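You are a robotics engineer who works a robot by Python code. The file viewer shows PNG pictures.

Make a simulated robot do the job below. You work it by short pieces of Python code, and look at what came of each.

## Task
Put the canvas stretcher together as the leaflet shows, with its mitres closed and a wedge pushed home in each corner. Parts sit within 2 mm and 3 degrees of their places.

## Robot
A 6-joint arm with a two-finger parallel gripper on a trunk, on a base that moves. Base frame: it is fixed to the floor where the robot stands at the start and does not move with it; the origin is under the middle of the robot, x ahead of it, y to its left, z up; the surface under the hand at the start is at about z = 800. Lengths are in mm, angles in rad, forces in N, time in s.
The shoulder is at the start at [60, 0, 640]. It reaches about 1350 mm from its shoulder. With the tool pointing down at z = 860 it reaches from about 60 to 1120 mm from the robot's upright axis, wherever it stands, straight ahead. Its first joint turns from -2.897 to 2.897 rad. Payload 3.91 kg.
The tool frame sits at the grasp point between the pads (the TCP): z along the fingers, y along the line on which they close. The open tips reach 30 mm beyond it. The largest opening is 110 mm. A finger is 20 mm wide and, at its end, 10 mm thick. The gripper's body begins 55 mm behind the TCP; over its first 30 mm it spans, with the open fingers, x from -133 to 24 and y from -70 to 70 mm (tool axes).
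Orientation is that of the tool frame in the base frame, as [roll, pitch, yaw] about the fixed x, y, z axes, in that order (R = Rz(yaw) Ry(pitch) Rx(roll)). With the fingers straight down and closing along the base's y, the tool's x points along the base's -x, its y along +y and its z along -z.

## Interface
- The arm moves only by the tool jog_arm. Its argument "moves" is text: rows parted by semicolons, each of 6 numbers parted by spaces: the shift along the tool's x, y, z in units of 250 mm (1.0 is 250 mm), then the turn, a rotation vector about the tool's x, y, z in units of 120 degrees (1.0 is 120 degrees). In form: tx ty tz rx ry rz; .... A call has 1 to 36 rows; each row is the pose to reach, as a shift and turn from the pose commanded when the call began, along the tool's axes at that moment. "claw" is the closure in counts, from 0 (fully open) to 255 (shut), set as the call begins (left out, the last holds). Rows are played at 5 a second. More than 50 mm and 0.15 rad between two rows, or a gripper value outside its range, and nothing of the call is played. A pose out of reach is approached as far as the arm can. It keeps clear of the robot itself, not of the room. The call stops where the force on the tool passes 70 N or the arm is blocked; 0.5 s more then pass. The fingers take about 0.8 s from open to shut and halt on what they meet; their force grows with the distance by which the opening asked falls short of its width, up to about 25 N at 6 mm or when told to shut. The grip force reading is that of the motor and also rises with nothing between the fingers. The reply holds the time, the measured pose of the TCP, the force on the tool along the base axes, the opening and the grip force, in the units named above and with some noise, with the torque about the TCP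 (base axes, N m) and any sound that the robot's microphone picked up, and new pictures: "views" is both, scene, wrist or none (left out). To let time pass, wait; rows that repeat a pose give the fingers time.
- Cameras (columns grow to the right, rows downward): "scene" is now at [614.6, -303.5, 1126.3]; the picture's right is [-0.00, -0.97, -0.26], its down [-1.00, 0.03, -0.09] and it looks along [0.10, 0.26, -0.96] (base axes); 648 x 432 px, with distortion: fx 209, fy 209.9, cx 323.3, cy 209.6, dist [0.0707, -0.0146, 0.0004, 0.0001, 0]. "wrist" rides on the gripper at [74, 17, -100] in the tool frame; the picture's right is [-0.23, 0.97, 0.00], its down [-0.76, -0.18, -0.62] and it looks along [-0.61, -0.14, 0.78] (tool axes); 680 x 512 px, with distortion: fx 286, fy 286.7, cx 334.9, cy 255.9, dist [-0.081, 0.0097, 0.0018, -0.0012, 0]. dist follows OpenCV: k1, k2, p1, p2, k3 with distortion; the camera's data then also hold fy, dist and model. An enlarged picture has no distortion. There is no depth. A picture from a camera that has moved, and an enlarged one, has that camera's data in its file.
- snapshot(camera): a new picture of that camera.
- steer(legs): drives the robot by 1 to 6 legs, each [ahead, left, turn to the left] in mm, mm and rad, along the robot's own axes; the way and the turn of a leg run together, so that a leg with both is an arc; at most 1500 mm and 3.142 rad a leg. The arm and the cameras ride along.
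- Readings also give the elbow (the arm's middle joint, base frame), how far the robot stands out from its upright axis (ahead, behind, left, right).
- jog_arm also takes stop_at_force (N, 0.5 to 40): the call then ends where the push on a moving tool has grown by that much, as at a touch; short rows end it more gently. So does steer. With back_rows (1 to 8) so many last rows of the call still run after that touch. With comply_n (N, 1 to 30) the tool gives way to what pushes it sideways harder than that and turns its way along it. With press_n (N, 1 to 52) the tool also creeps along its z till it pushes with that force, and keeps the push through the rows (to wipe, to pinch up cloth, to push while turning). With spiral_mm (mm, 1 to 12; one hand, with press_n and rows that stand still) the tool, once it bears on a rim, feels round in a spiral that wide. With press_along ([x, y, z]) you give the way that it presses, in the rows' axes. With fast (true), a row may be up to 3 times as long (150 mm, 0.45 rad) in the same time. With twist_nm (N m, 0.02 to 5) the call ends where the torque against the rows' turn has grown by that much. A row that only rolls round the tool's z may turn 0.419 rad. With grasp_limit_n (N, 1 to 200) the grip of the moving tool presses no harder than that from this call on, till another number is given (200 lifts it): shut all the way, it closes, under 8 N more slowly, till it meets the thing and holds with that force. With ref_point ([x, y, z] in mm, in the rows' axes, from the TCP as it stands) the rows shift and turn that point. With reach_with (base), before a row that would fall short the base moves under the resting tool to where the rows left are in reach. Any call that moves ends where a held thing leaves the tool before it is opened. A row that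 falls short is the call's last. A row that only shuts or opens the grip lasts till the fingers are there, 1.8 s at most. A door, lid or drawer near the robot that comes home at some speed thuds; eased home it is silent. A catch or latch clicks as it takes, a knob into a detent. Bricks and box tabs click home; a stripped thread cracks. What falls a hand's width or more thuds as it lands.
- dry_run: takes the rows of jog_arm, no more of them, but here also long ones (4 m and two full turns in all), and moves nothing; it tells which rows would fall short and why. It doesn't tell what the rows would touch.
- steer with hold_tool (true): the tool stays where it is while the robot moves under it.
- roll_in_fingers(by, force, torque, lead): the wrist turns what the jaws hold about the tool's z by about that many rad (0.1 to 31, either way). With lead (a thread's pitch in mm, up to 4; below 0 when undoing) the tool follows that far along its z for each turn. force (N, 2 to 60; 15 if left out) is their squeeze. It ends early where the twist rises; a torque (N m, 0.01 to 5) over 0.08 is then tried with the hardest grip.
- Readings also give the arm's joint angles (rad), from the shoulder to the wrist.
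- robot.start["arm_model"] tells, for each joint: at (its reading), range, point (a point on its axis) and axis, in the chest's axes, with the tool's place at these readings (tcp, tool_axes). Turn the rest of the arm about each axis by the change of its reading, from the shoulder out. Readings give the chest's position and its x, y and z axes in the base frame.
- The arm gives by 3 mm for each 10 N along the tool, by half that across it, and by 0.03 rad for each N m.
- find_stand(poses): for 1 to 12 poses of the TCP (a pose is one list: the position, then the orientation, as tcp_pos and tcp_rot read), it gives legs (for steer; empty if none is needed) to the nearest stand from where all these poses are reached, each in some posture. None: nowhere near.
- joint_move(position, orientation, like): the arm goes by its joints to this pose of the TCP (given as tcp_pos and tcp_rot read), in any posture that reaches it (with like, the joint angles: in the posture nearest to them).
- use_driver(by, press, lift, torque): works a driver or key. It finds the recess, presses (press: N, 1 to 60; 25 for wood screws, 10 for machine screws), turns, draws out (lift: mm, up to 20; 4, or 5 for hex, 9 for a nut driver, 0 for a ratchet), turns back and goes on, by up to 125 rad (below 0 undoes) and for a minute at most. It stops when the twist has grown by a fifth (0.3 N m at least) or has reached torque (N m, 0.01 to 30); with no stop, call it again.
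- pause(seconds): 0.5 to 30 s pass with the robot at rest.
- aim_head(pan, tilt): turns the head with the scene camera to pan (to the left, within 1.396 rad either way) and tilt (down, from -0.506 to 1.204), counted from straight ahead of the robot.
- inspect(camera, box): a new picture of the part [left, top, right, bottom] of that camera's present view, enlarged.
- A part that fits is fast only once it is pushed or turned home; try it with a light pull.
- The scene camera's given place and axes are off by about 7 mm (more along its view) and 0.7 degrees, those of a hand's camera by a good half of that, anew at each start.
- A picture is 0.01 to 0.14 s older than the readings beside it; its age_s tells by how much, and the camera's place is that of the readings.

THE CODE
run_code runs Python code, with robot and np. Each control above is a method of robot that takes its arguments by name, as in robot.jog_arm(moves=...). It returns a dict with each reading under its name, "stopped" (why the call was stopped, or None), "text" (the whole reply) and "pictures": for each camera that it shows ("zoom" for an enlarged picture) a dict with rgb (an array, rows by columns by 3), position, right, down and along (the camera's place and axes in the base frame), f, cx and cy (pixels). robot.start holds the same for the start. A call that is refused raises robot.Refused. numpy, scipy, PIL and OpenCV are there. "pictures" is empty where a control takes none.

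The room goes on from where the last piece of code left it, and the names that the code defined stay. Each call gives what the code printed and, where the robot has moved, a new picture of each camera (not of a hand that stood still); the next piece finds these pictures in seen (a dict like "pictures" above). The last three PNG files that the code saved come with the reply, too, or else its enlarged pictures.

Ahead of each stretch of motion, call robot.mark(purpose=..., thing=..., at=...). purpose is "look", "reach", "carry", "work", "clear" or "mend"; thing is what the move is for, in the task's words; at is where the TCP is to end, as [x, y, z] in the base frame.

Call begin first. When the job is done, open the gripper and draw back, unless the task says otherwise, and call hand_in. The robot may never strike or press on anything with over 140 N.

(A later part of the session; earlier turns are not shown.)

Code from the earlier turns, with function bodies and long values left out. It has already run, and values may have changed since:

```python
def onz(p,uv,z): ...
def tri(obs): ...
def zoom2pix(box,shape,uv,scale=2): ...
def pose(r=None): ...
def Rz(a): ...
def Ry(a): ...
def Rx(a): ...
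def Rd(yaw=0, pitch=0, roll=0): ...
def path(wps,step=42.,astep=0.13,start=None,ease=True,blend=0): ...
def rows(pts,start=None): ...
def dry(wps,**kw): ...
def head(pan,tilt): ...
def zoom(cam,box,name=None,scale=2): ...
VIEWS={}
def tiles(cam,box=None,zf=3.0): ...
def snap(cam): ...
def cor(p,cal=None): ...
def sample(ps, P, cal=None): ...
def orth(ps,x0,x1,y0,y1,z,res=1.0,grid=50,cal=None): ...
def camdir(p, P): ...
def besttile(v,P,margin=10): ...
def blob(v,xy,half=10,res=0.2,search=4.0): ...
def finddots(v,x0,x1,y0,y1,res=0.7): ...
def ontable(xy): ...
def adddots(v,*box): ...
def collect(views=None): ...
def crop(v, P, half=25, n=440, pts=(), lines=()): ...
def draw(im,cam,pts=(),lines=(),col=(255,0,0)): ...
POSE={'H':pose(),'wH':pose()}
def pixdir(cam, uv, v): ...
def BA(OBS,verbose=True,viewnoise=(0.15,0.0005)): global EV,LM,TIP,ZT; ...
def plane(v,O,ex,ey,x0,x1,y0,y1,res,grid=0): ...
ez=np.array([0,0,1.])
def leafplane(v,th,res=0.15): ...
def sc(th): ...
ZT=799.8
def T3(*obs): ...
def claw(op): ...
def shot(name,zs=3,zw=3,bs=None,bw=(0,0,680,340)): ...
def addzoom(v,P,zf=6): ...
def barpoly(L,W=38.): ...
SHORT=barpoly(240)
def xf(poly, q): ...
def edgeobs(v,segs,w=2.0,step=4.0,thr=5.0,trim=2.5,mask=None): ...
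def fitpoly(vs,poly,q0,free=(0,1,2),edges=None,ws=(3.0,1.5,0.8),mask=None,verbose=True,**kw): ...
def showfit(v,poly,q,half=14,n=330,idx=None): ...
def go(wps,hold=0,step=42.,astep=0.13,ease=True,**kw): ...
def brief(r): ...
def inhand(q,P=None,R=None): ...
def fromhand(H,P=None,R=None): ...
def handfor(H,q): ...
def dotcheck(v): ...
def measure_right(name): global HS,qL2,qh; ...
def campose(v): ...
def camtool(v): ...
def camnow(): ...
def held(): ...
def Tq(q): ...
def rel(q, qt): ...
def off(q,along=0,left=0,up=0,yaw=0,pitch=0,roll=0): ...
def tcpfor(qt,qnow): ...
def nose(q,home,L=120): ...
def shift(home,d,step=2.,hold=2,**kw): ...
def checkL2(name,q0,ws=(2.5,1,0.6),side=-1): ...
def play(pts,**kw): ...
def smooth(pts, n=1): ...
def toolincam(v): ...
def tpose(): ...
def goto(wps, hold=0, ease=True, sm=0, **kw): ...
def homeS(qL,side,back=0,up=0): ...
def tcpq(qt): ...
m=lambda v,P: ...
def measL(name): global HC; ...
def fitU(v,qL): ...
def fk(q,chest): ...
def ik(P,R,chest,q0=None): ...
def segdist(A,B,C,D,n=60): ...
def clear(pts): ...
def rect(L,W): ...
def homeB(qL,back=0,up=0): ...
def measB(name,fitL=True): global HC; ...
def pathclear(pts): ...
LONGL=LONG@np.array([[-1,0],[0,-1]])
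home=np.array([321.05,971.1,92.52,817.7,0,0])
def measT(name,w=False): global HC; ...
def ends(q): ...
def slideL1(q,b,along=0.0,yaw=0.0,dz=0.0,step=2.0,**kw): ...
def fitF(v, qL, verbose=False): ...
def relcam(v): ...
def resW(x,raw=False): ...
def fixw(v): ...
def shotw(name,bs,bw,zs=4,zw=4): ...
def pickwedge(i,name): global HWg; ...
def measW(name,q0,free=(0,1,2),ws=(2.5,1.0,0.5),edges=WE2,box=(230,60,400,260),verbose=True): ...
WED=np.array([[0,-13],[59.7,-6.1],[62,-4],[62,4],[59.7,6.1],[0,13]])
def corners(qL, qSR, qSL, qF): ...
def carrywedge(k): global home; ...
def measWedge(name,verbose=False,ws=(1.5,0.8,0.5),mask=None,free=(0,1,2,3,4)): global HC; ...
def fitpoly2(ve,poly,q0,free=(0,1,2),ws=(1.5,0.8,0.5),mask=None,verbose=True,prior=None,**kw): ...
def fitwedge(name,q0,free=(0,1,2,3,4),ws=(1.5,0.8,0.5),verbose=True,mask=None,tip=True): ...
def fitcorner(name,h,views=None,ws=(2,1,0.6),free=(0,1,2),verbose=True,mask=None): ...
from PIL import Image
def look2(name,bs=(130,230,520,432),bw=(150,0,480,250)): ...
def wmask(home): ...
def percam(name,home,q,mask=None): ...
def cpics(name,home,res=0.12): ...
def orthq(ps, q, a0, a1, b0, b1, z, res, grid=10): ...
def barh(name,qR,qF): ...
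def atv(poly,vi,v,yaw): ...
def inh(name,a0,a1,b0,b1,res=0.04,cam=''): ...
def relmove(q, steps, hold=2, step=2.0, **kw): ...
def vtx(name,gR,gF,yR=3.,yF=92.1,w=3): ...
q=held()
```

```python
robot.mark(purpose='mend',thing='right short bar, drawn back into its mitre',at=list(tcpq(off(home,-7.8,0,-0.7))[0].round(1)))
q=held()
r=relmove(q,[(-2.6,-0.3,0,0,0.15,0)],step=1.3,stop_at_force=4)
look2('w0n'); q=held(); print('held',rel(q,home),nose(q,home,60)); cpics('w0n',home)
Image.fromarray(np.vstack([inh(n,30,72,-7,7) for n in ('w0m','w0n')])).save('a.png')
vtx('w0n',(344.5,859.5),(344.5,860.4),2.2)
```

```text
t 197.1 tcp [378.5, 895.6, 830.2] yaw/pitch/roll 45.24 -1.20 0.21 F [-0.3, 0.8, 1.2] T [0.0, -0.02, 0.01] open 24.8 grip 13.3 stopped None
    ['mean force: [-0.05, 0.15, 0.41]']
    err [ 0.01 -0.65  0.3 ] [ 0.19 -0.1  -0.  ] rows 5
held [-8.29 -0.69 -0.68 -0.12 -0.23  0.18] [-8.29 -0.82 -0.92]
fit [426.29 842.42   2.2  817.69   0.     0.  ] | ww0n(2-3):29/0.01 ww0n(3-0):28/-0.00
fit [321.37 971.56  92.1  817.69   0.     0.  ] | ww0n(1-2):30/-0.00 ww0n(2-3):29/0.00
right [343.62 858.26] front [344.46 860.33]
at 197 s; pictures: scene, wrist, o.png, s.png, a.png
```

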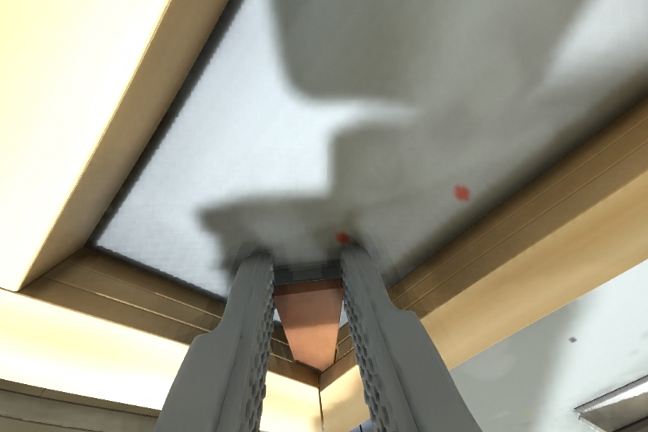

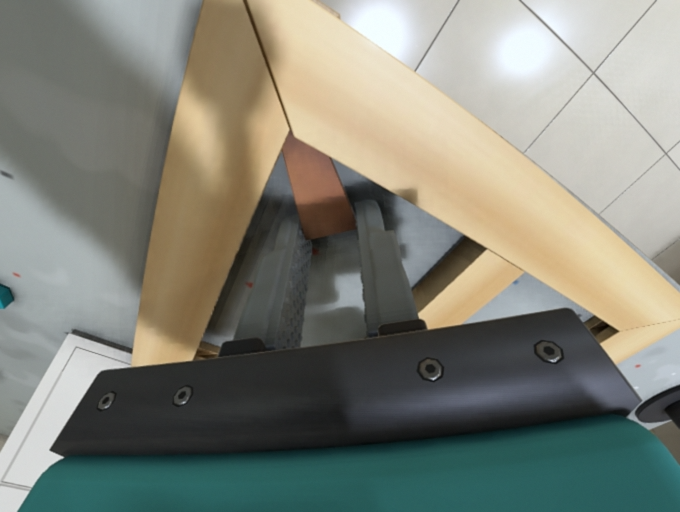

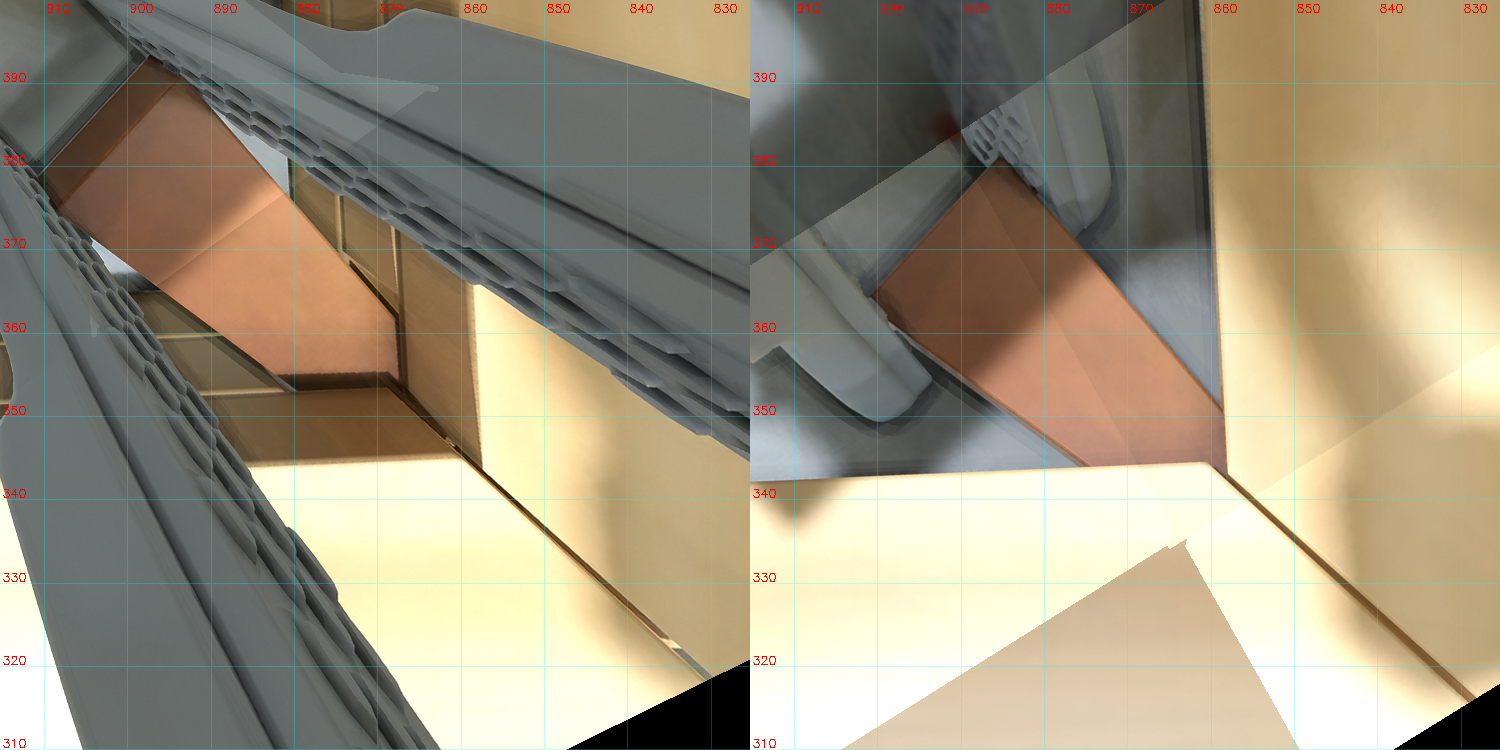

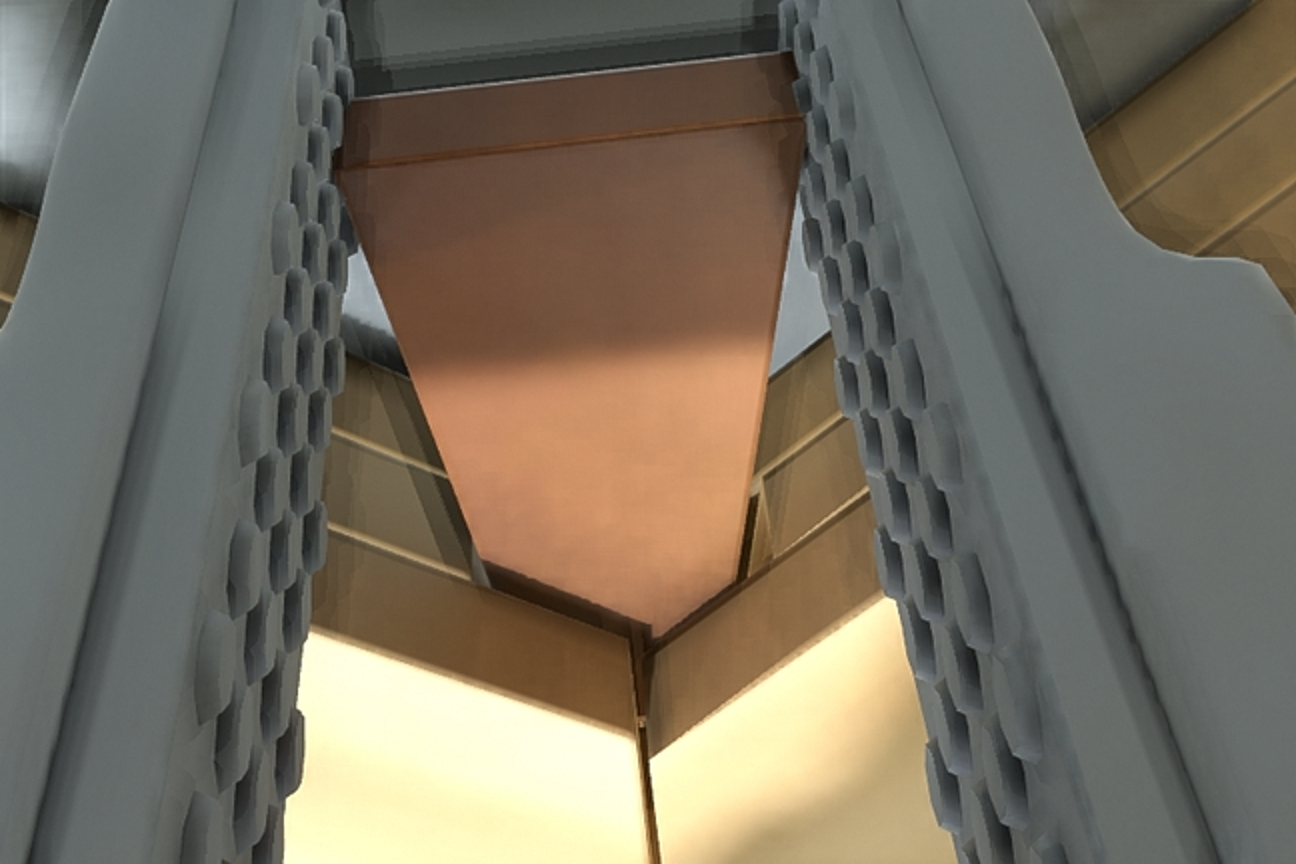

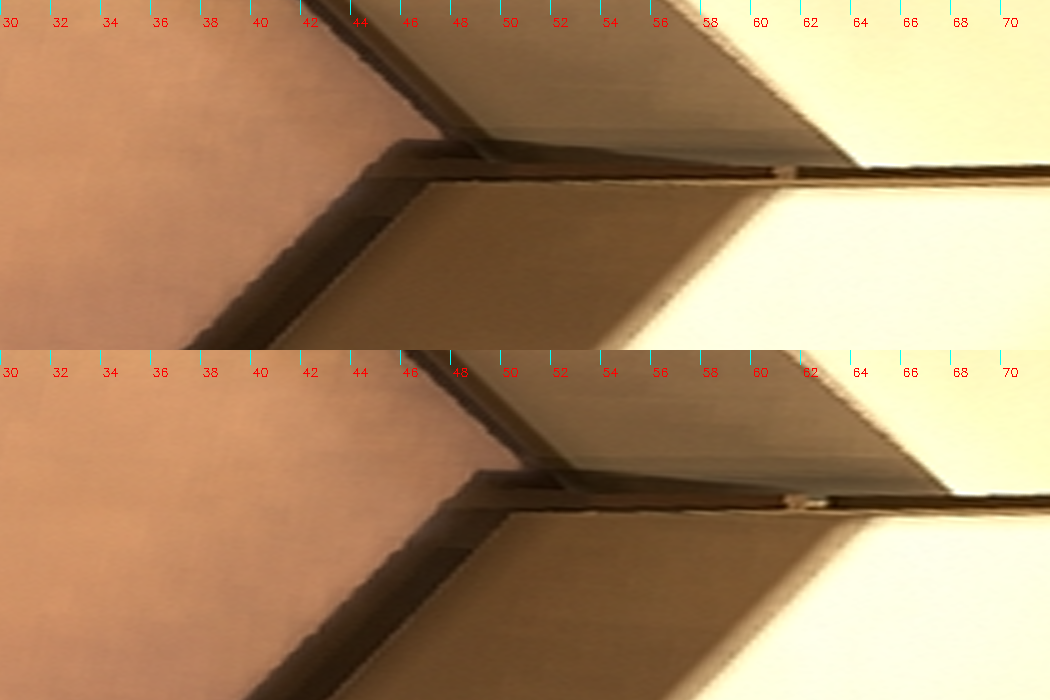

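```python
q=held(); Pt,Rt=tpose()
# where the middle between the pads lies, in the tool frame that the head camera gives
MID=Rt.T@(Tq(q)[0]-Pt); print('butt centre in tool frame',MID.round(2))
def sqpose(home,along,yaw,z=832.7,left=0):
    R=Rd(yaw); C=xf([[along,left]],home)[0]; C[2]=z; return C-R[:,1]*MID[1],R
Pq,Rq=sqpose(home,43.5,137.2)
robot.mark(purpose='clear',thing='wedge in the front right corner',at=list((Pt+[0,0,24]).round(1)))
P,R=pose()
r=play([(P,R)]*2+[(P+ez*4,R),(P+ez*14,R),(P+ez*24,R)],claw=claw(33))
robot.mark(purpose='reach',thing='wedge butt and outer corner, front right',at=list(Pq.round(1)))
r=goto([(Pq+ez*23,Rq,40)],hold=1,claw=0)
VIEWS['s0']=[snap('scene')]+tiles('scene',None,3); POSE['s0']=pose(); VIEWS['ws0']=[snap('wrist')]+tiles('wrist',[100,0,600,350],3); fixw('s0')
d=xf([[40,0]],home)[0]
A=orth(VIEWS['s0'],d[0]-60,d[0]+60,d[1]-60,d[1]+60,ZT+18,0.17,10); B=orth(VIEWS['ws0'],d[0]-60,d[0]+60,d[1]-60,d[1]+60,ZT+18,0.17,10)
Image.fromarray(np.hstack([A,B])).save('o.png')
```

```text
butt centre in tool frame [ 1.21 -0.21 19.73]
t 198.8 tcp [378.1, 896.9, 855.1] yaw/pitch/roll 45.24 -1.20 0.21 F [0.6, 0.3, -0.1] T [0.02, 0.01, -0.01] open 32.9 grip 0.1 stopped None
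    err [-0.4  1.3  0.9] [0. 0. 0.] rows 5
t 202.2 tcp [342.9, 856.5, 854.2] yaw/pitch/roll 137.37 0.17 0.03 F [-0.5, 0.3, 0.4] T [0.0, 0.03, 0.0] open 109.8 grip 0.1 stopped None
    true [343.25 855.94 854.65] err [ 1.05 -0.63 -1.05] [ 0.11 -0.02  0.05] rows 15
at 202 s; pictures: scene, wrist, o.png
```

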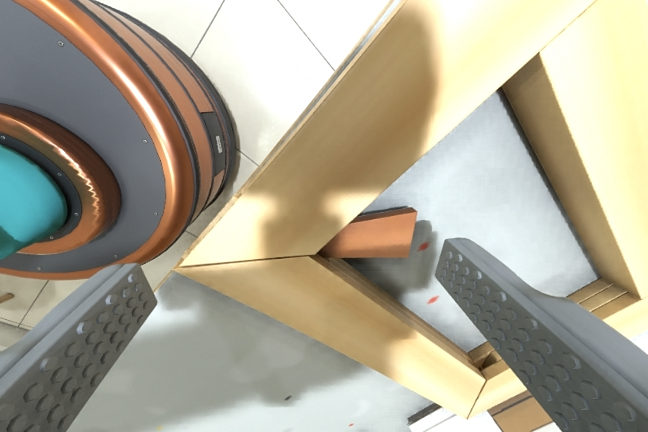

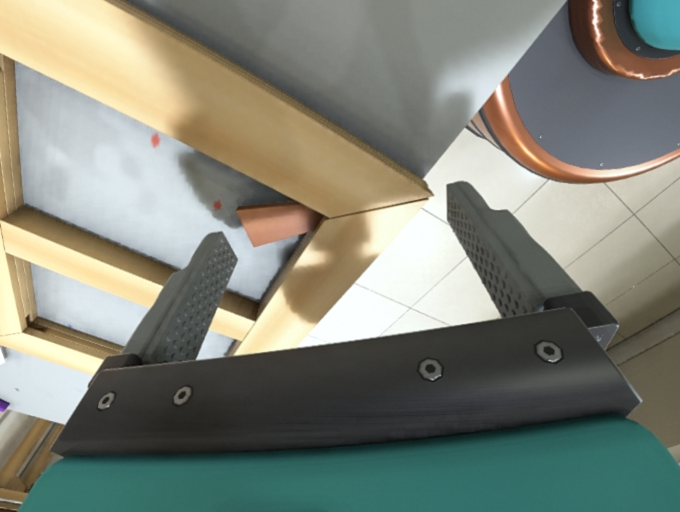

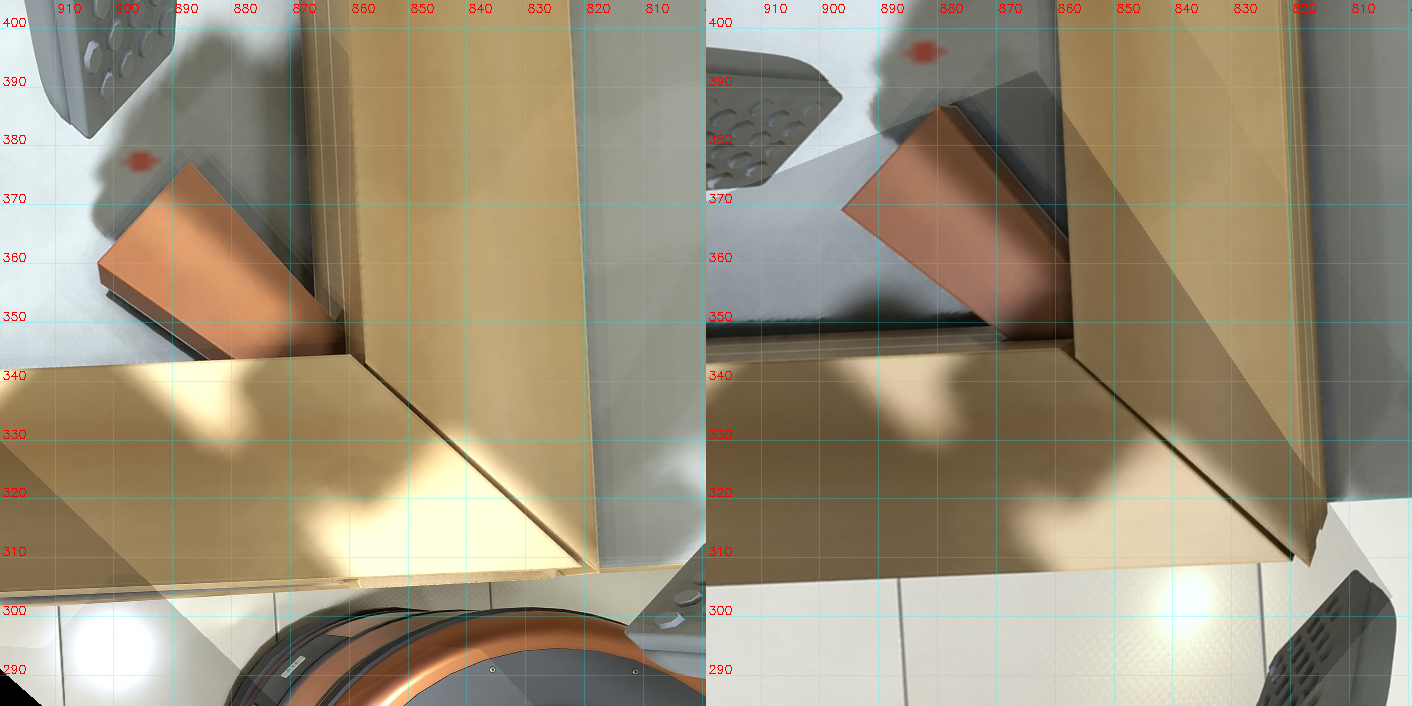

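```python
P1,Rq=sqpose(home,43.8,137.2); P2,_=sqpose(home,46.3,137.2)
r=goto([(P1+ez*12,Rq,8),(P1+ez*1,Rq,6),(P2,Rq,2)],hold=2,ease=False,stop_at_force=4)
def sqnow(home):
    P,R=tpose(); C=P+R[:,1]*MID[1]; A,B=Tq(home); d=B.T@(C-A); print('centre along %.2f left %.2f z %.2f'%(d[0],d[1],C[2])); return d
sqnow(home)
def sqpics(name,home,z=ZT+18):
    VIEWS[name]=[snap('scene')]+tiles('scene',[60,120,600,432],3); POSE[name]=pose(); VIEWS['w'+name]=[snap('wrist')]+tiles('wrist',[150,100,520,330],3); fixw(name)
    A=orthq(VIEWS[name],home,-20,110,-25,25,z,0.1); B=orthq(VIEWS['w'+name],home,-20,110,-25,25,z,0.1)
    Image.fromarray(np.vstack([A,B])).save('o.png')
sqpics('s1',home,ZT+11)
```

```text
t 203.8 tcp [340.8, 855.8, 832.4] yaw/pitch/roll 137.20 0.11 0.03 F [1.0, -0.1, 0.0] T [0.0, 0.04, 0.01] open 109.8 grip 0.2 stopped None
    ['mean force: [-0.05, -0.54, 0.35]']
    true [340.36 854.98 833.35] err [0.06 0.46 0.65] [ 0.11 -0.02 -0.04] rows 7
centre along 45.92 left -0.27 z 833.35
at 204 s; pictures: scene, wrist, o.png
```

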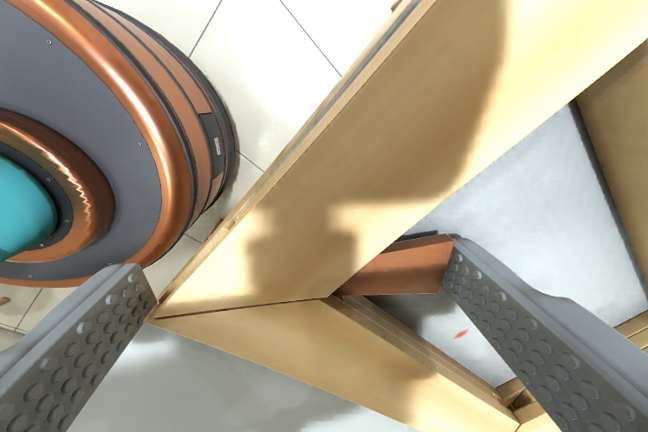

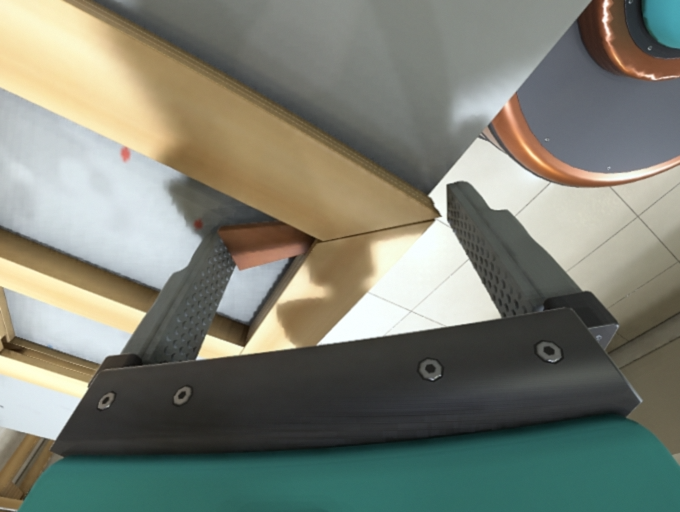

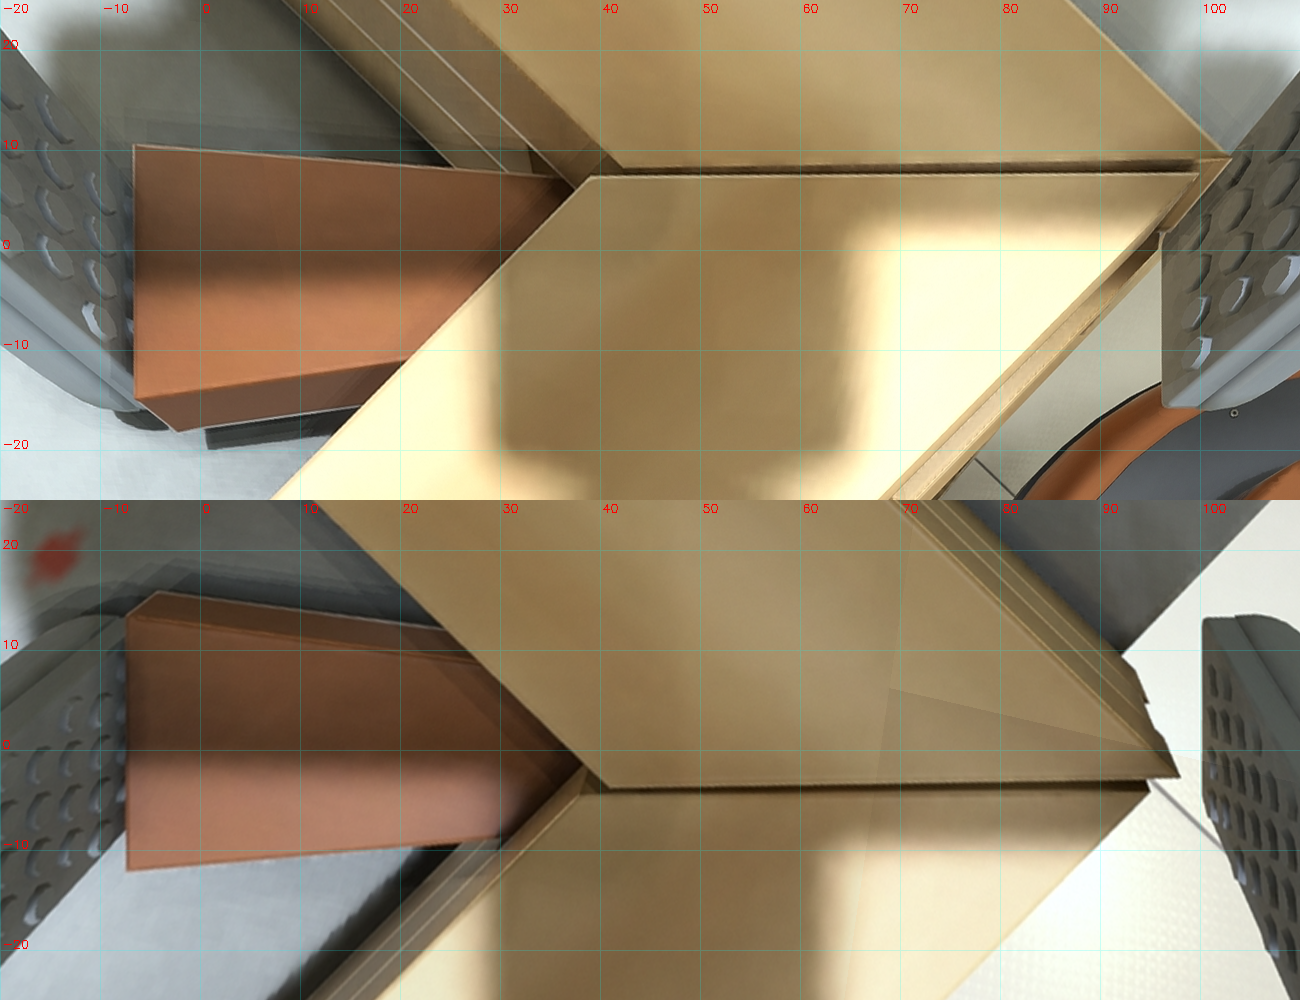

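```python
robot.mark(purpose='work',thing='push the wedge home in the front right corner',at=list(P2.round(1)))
r=shift(home,[7.5,0,1.3],1.5,stop_at_force=4); sqnow(home)
sqpics('s2',home,ZT+11)
def both(name,home,qw0=None,qR=None,qF=None):
    q=fitpoly2({name:[(0,1),(4,5),(5,0)],'w'+name:[(0,1),(4,5),(5,0)]},WED,qw0,free=(0,1,2,3),ws=(2,1,0.6),step=1.2,trim=1.5,thr=3,mask=lambda v,P:(Tq(qw0)[1].T@(P-Tq(qw0)[0]))[0]<18)
    print('wedge',rel(q,home)); return q
def bars2(name,qR,qF,w=2):
    a=fitpoly2({name:[(2,3),(3,0)]},SHORT,qR,free=(0,1),ws=(w,1,0.5),step=1.5,trim=2.5,thr=3,mask=lambda v,P:np.linalg.norm((P-xf(SHORT,qR)[3])[:2])<45,verbose=False)
    b=fitpoly2({name:[(1,2),(2,3)]},LONGL,qF,free=(0,1),ws=(w,1,0.5),step=1.5,trim=2.5,thr=3,mask=lambda v,P:np.linalg.norm((P-xf(LONGL,qF)[2])[:2])<45,verbose=False)
    print(name,'right',xf(SHORT,a)[3][:2].round(2),'front',xf(LONGL,b)[2][:2].round(2)); return a,b
for n in ('s0','s1','s2'): bars2(n,atv(SHORT,3,(343.1,857.6),2.8),atv(LONGL,2,(344.6,859.9),92.1))
```

```text
t 205.9 tcp [335.8, 848.6, 836.1] yaw/pitch/roll 137.20 0.11 0.09 F [-0.7, -0.2, 0.2] T [-0.03, 0.0, -0.03] open 109.8 grip 0.1 stopped None
    ['mean force: [-0.1, 0.13, -0.09]']
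    err [ 0.1 -1.7  2.4] [-0.04  0.04  0.  ] rows 8
centre along 53.86 left -0.00 z 835.15
s0 right [343.42 857.45] front [344.41 859.41]
s1 right [343.22 857.24] front [344.32 859.32]
s2 right [343.91 858.61] front [344.75 859.09]
at 206 s; pictures: scene, wrist, o.png
```

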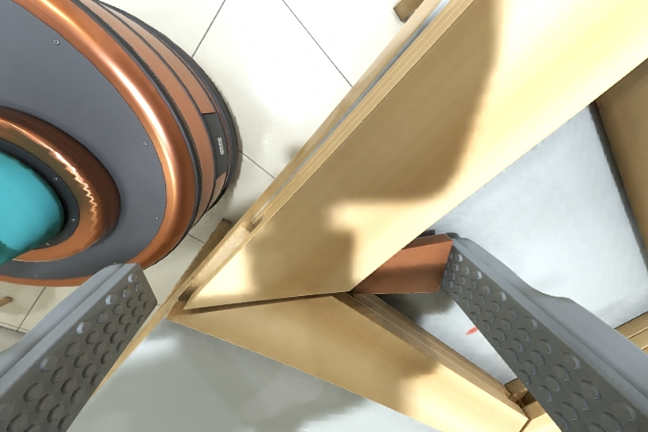

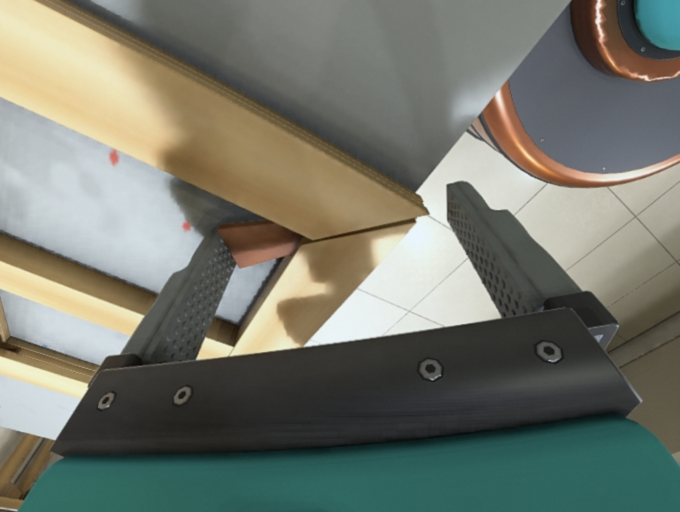

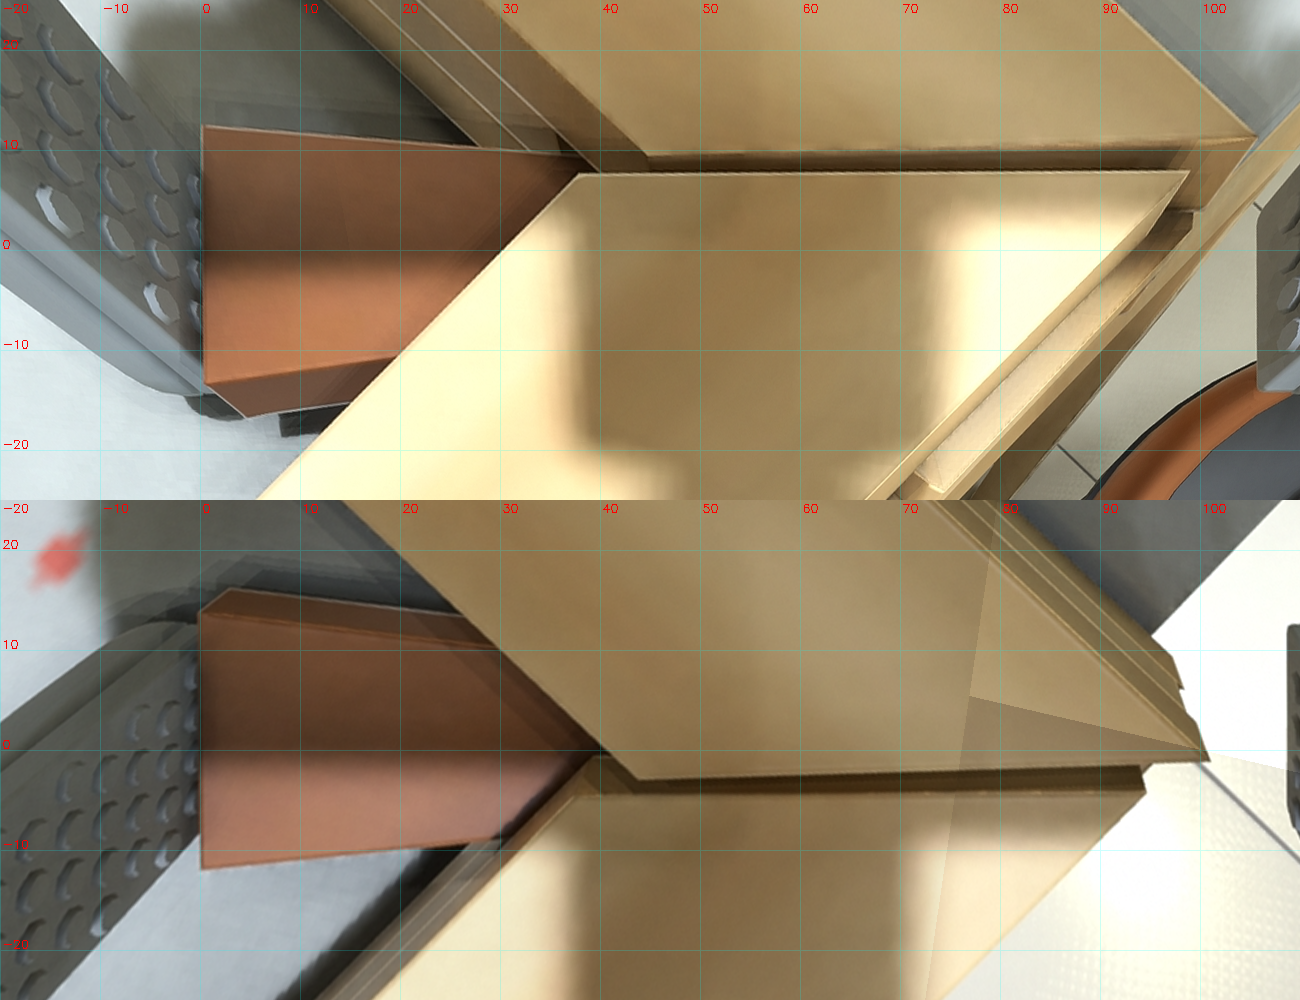

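```python
def barfit(name,poly,q0,edges,rad,vi,free=(0,1,2),views=None,ws=(2.5,1,0.5)):
    V=xf(poly,q0)[vi]
    return fitpoly2({v:edges for v in (views or [name])},poly,q0,free=free,ws=ws,step=1.5,trim=2.5,thr=3,mask=lambda v,P:np.linalg.norm((P-V)[:2])<rad)
for n,al,g,yw in (('s0',-8.3,(343.2,857.3),2.9),('s1',-8.3,(343.2,857.3),2.9),('s2',-1,(342,854.5),3.9)):
    print('--',n)
    a=barfit(n,SHORT,atv(SHORT,3,g,yw),[(2,3),(3,0),(0,1)],80,3)
    aw=barfit(n,SHORT,atv(SHORT,3,g,yw),[(2,3),(3,0),(0,1)],80,3,views=['w'+n])
    print('vertex',xf(SHORT,a)[3].round(2),xf(SHORT,aw)[3].round(2),'yaw',a[2].round(2),aw[2].round(2))
    q0=off(home,al,0,-1.4,0,1.0); m=lambda v,P:(Tq(q0)[1].T@(P-Tq(q0)[0]))[0]<20
    q=fitpoly2({n:[(0,1),(4,5),(5,0)],'w'+n:[(0,1),(4,5),(5,0)]},WED,q0,free=(0,1,2,3),ws=(2,1,0.6),step=1.2,trim=1.5,thr=3,mask=m)
    V=xf(SHORT,a)[3]; hp=np.array([V[0],V[1],a[2]-135,ZT+11.5,0,0]); hp=off(hp,-40)
    print('wedge vs plan',rel(q,home),'vs pocket',rel(q,hp))
z=robot.inspect(camera='scene',box=[320,210,480,330])['pictures']['zoom']; Image.fromarray(z['rgb']).resize((1296,864)).save('s.png')
z=robot.inspect(camera='wrist',box=[205,190,345,295])['pictures']['zoom']; Image.fromarray(z['rgb']).resize((1360,1024)).save('w.png')
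r=robot.pause(seconds=1.5); print(r['mean force'])
```

```text
-- s0
fit [426.19 842.46   2.83 817.69   0.     0.  ] | s0(2-3):53/-0.00 s0(3-0):35/-0.01 s0(0-1):72/0.03
fit [427.11 841.83   2.87 817.69   0.     0.  ] | ws0(2-3):52/-0.02 ws0(3-0):35/-0.01 ws0(0-1):71/-0.08
vertex [343.35 857.39 817.69] [344.26 856.7  817.69] yaw 2.83 2.87
fit [ 377.51  894.95 -132.8   808.69    1.      0.  ] | s0(0-1):17/-0.17 s0(4-5):17/-0.10 s0(5-0):21/0.10 ws0(0-1):17/-0.07 ws0(4-5):17/-0.08 ws0(5-0):21/-0.16
wedge vs plan [-8.44 -0.18 -2.5   0.01  1.   -0.  ] vs pocket [-10.77   0.1   -2.5   -0.62   1.    -0.  ]
-- s1
fit [425.94 842.51   3.01 817.69   0.     0.  ] | s1(2-3):53/0.01 s1(3-0):35/-0.00 s1(0-1):72/0.04
fit [426.61 842.08   2.99 817.69   0.     0.  ] | ws1(2-3):53/-0.08 ws1(3-0):35/-0.01 ws1(0-1):71/-0.14
vertex [343.05 857.18 817.69] [343.73 856.78 817.69] yaw 3.01 2.99
fit [ 377.17  895.07 -132.73  809.12    1.      0.  ] | s1(0-1):16/-0.07 s1(4-5):16/-0.16 s1(5-0):21/0.12 ws1(0-1):16/0.04 ws1(4-5):16/0.27 ws1(5-0):21/-0.16
wedge vs plan [-8.3  -0.51 -2.06  0.08  1.    0.  ] vs pocket [-10.99   0.    -2.06  -0.74   1.     0.  ]
-- s2
fit [421.96 840.34   3.95 817.69   0.     0.  ] | s2(2-3):55/-0.06 s2(3-0):28/-0.00 s2(0-1):74/-0.06
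fit [425.27 840.44   3.75 817.69   0.     0.  ] | ws2(2-3):53/-0.09 ws2(3-0):35/-0.00 ws2(0-1):72/-0.22
vertex [338.85 853.65 817.69] [342.2  854.03 817.69] yaw 3.95 3.75
fit [ 372.5   888.76 -132.12  809.93    1.      0.  ] | s2(0-1):16/-0.11 s2(4-5):16/-0.14 s2(5-0):20/-0.02 ws2(0-1):16/-0.03 ws2(4-5):16/-0.17 ws2(5-0):21/-0.10
wedge vs plan [-0.5   0.35 -1.26  0.69  1.    0.  ] vs pocket [-8.58  2.32 -1.26 -1.07  1.    0.  ]
[-0.11, 0.08, -0.11]
at 207 s; pictures: scene, wrist, s.png, w.png
```

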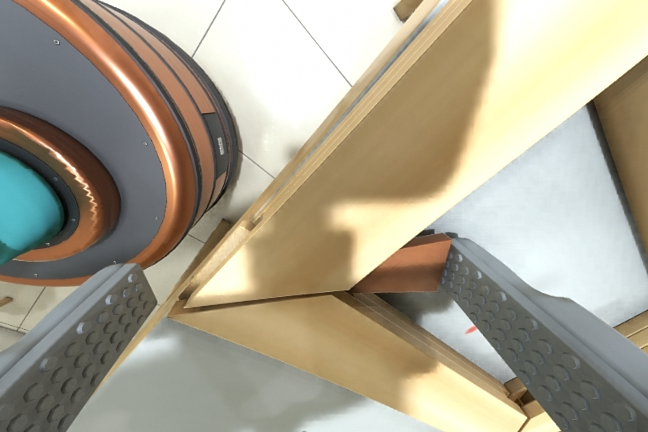

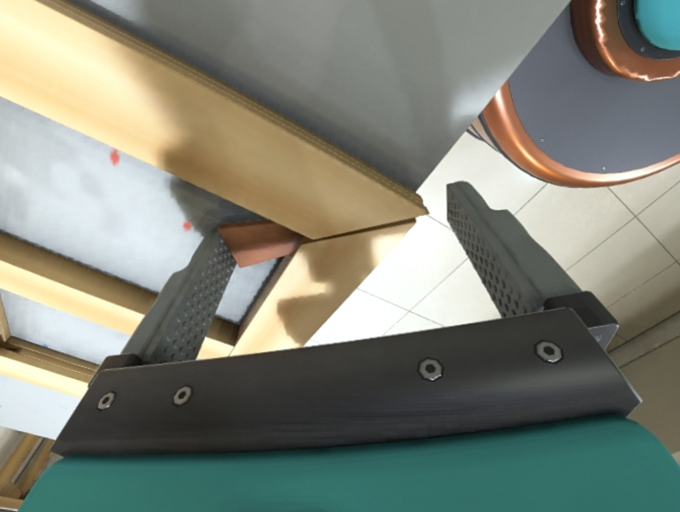

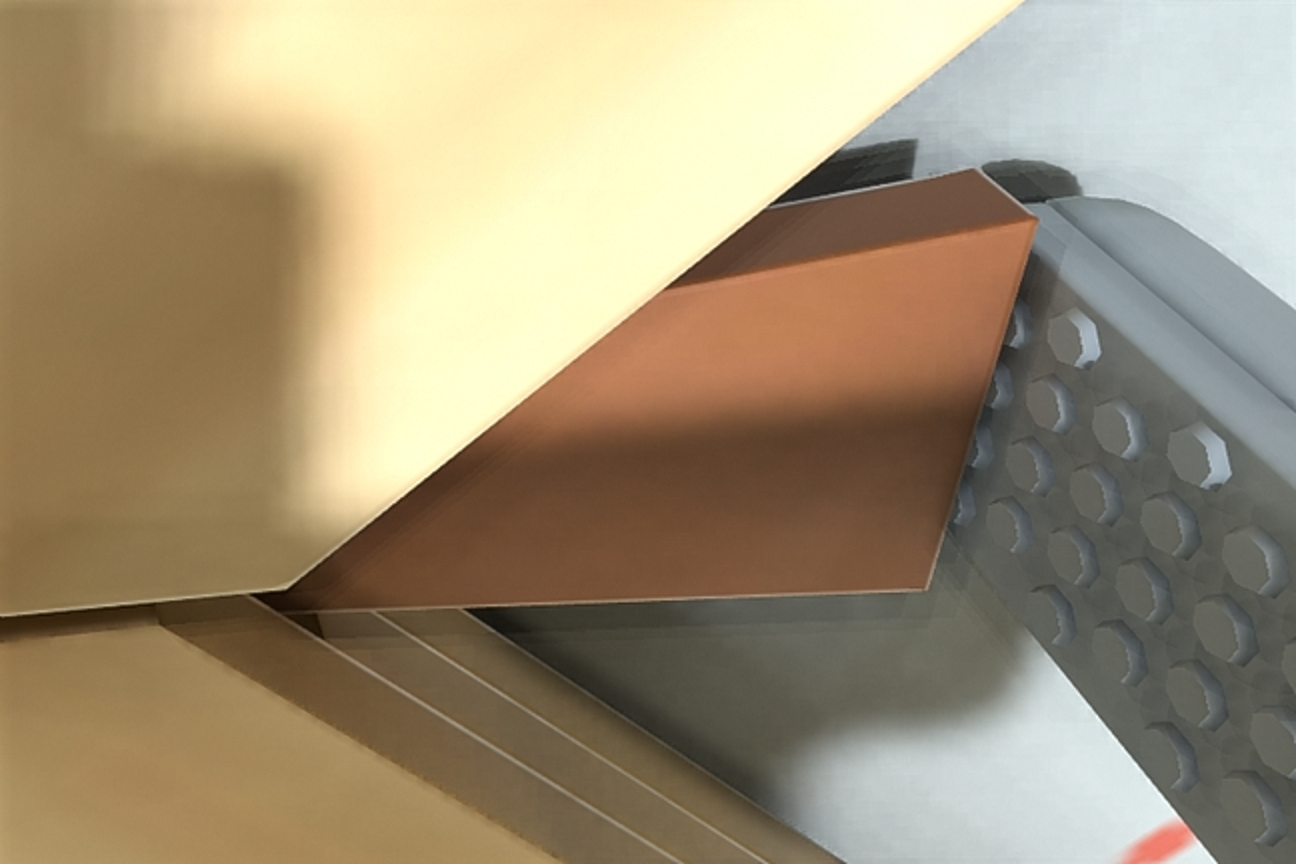

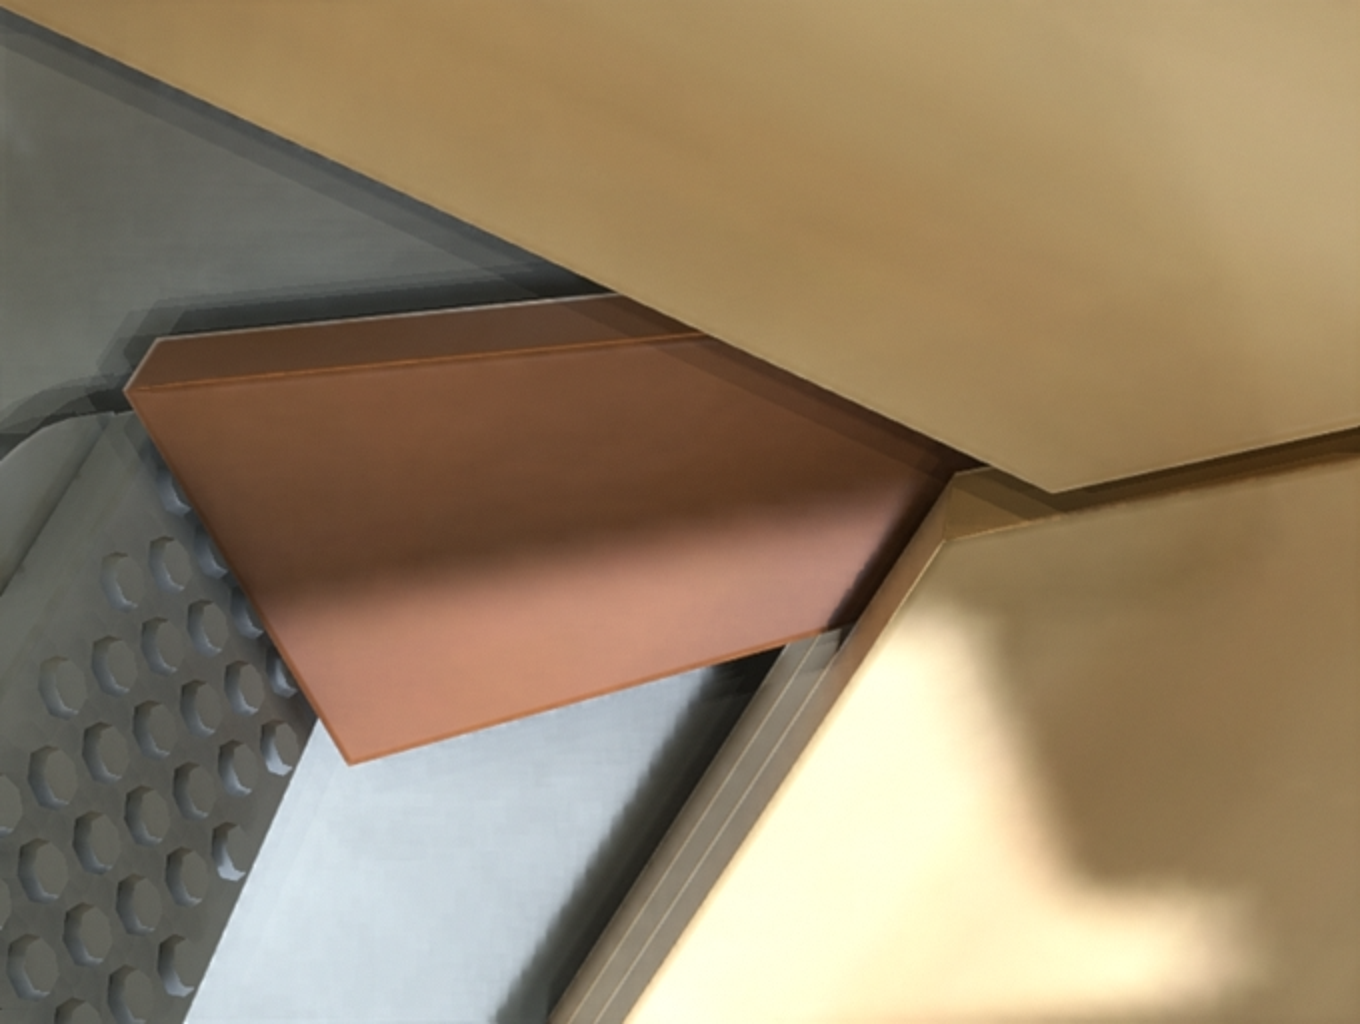

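```python
P2,Rq=sqpose(home,46.4,137.3,833.3)
r=goto([(P2,Rq,4)],hold=1,ease=False); sqnow(home)
P,R=pose(); r=play([(P,R)]*5,claw=255,grasp_limit_n=4); sqnow(home)
sqpics('s3',home,ZT+11)
```

```text
t 208.2 tcp [339.5, 853.4, 832.6] yaw/pitch/roll 137.20 0.11 0.09 F [0.2, 0.2, -1.4] T [-0.01, 0.0, 0.01] open 109.8 grip 0.0 stopped None
    true [339.74 853.75 831.96] err [-0.49 -0.69 -1.34] [ 0.07  0.02 -0.14] rows 3
centre along 47.24 left 0.11 z 831.96
t 214.2 tcp [339.5, 853.1, 832.9] yaw/pitch/roll 137.14 0.11 0.26 F [0.5, -0.2, 0.4] T [0.01, -0.04, -0.05] open 93.3 grip 3.0 stopped None
    ['mean force: [0.34, -0.01, 0.45]']
    err [ 0.  -0.3  0.3] [-0.13  0.12 -0.06] rows 5
centre along 47.57 left 0.38 z 832.22
at 217 s; pictures: scene, wrist, o.png
```

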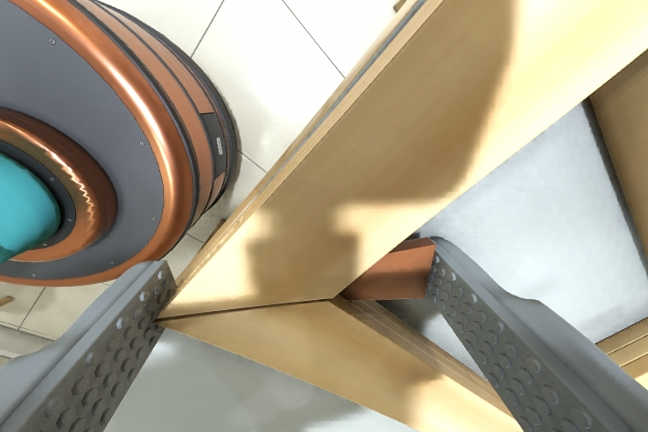

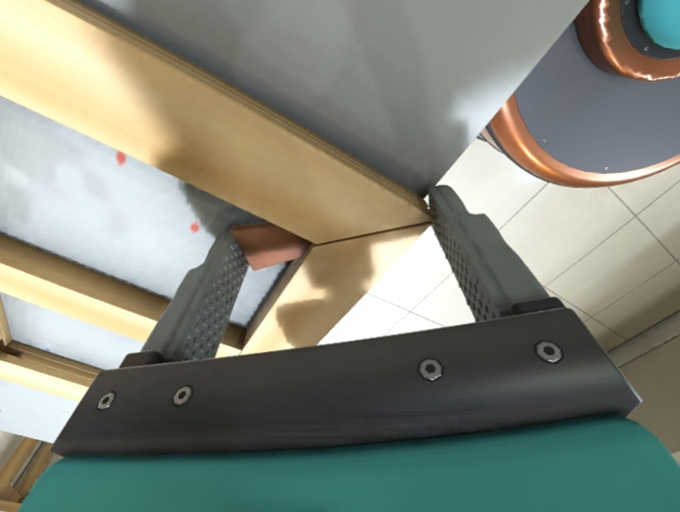

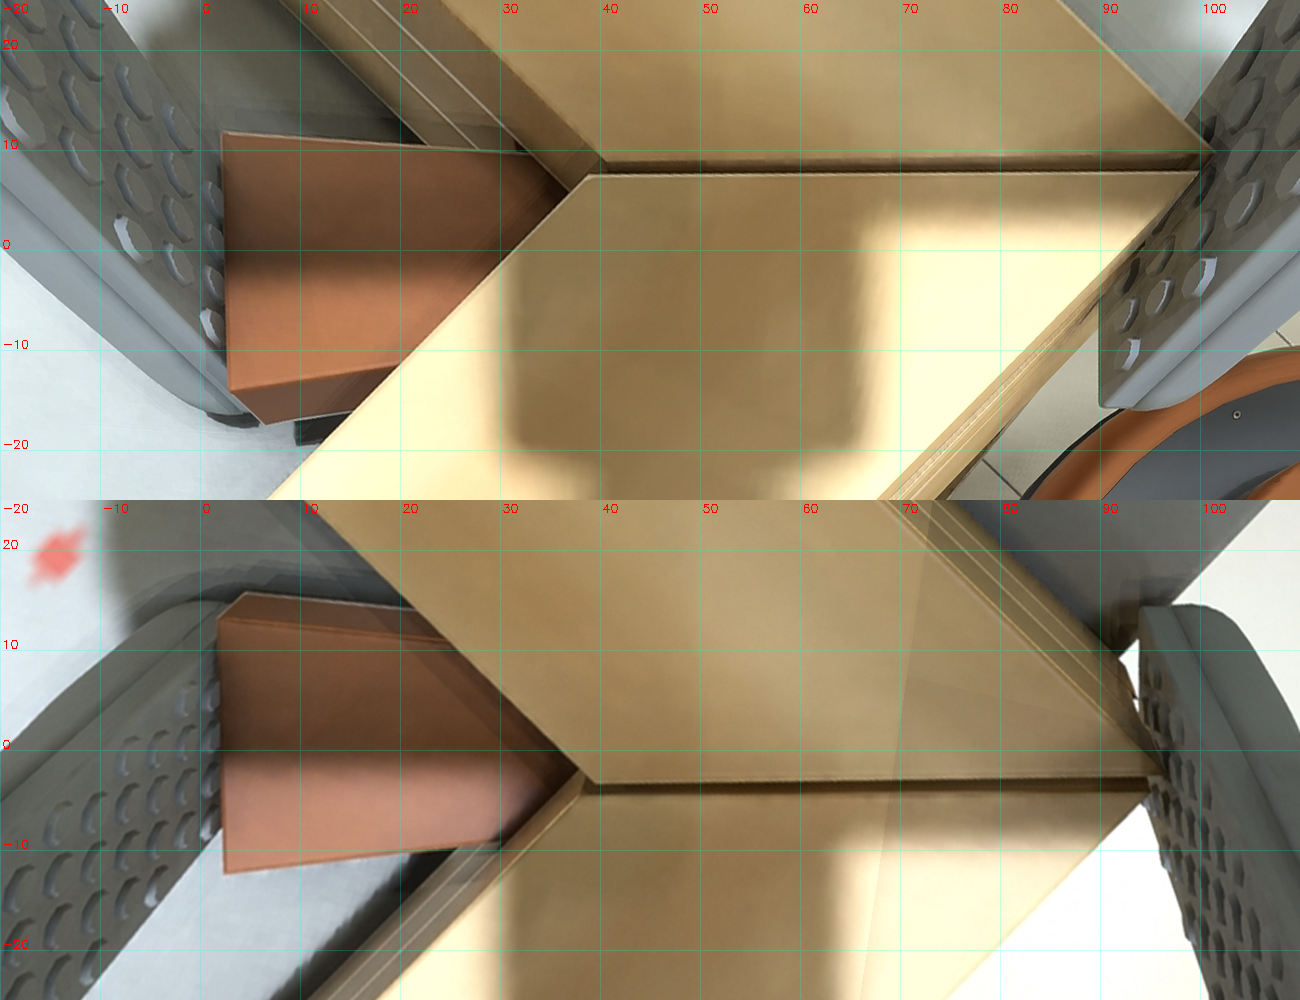

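```python
def cornerfit(n,home,qR0,qF0,al=0,up=-0.8):
    # each camera sees the mitre edge of the bar on its own side cleanly
    a=barfit(n,SHORT,qR0,[(2,3),(0,1)],110,3,free=(1,2)); aw=barfit(n,SHORT,qR0,[(2,3),(3,0),(0,1)],80,3,views=['w'+n],ws=(1.5,0.8,0.5))
    b=barfit(n,LONGL,qF0,[(1,2),(2,3)],70,2,ws=(1.5,0.8,0.5))
    print('right vertex (wrist)',xf(SHORT,aw)[3].round(2),'yaw',a[2].round(2),aw[2].round(2),'scene edge y',xf(SHORT,a)[3].round(2),'front vertex (scene)',xf(LONGL,b)[2].round(2),b[2].round(2))
    q0=off(home,al,0,up,0,0.3); m=lambda v,P:(Tq(q0)[1].T@(P-Tq(q0)[0]))[0]<18
    q=fitpoly2({n:[(0,1),(4,5),(5,0)],'w'+n:[(0,1),(4,5),(5,0)]},WED,q0,free=(0,1,2,3),ws=(2,1,0.6),step=1.2,trim=1.5,thr=3,mask=m); print('wedge vs plan',rel(q,home))
    return a,aw,b,q
a,aw,b,q=cornerfit('s3',home,atv(SHORT,3,(344.6,858),2.7),atv(LONGL,2,(344.4,859.4),92.1),al=1)
VIEWS['s3f']=[snap('scene')]+tiles('scene',None,3); POSE['s3f']=pose(); VIEWS['ws3f']=[snap('wrist')]+tiles('wrist',[0,0,500,440],3); fixw('s3f')
A=orth(VIEWS['s3f'],290,560,800,1020,ZT+18,0.3,20); B=orth(VIEWS['ws3f'],290,560,800,1020,ZT+18,0.3,20)
Image.fromarray(np.hstack([A,B])).save('a.png')
```

```text
fit [427.4  843.14   3.04 817.69   0.     0.  ] | s3(2-3):74/0.01 s3(0-1):94/0.02
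fit [427.8  842.48   2.83 817.69   0.     0.  ] | ws3(2-3):53/-0.06 ws3(3-0):35/0.00 ws3(0-1):71/-0.15
fit [320.65 970.76  92.48 817.69   0.     0.  ] | s3(1-2):35/0.00 s3(2-3):46/0.00
right vertex (wrist) [344.97 857.41 817.69] yaw 3.04 2.83 scene edge y [344.51 857.77 817.69] front vertex (scene) [344.49 859.69 817.69] 92.48
fit [ 370.61  887.54 -131.34  809.88    0.3     0.  ] | s3(0-1):14/-0.13 s3(4-5):14/-0.18 s3(5-0):21/0.05 ws3(0-1):14/0.00 ws3(4-5):14/-0.11 ws3(5-0):21/-0.12
wedge vs plan [ 1.68 -0.21 -1.3   1.47  0.3   0.  ]
at 224 s; pictures: a.png
```

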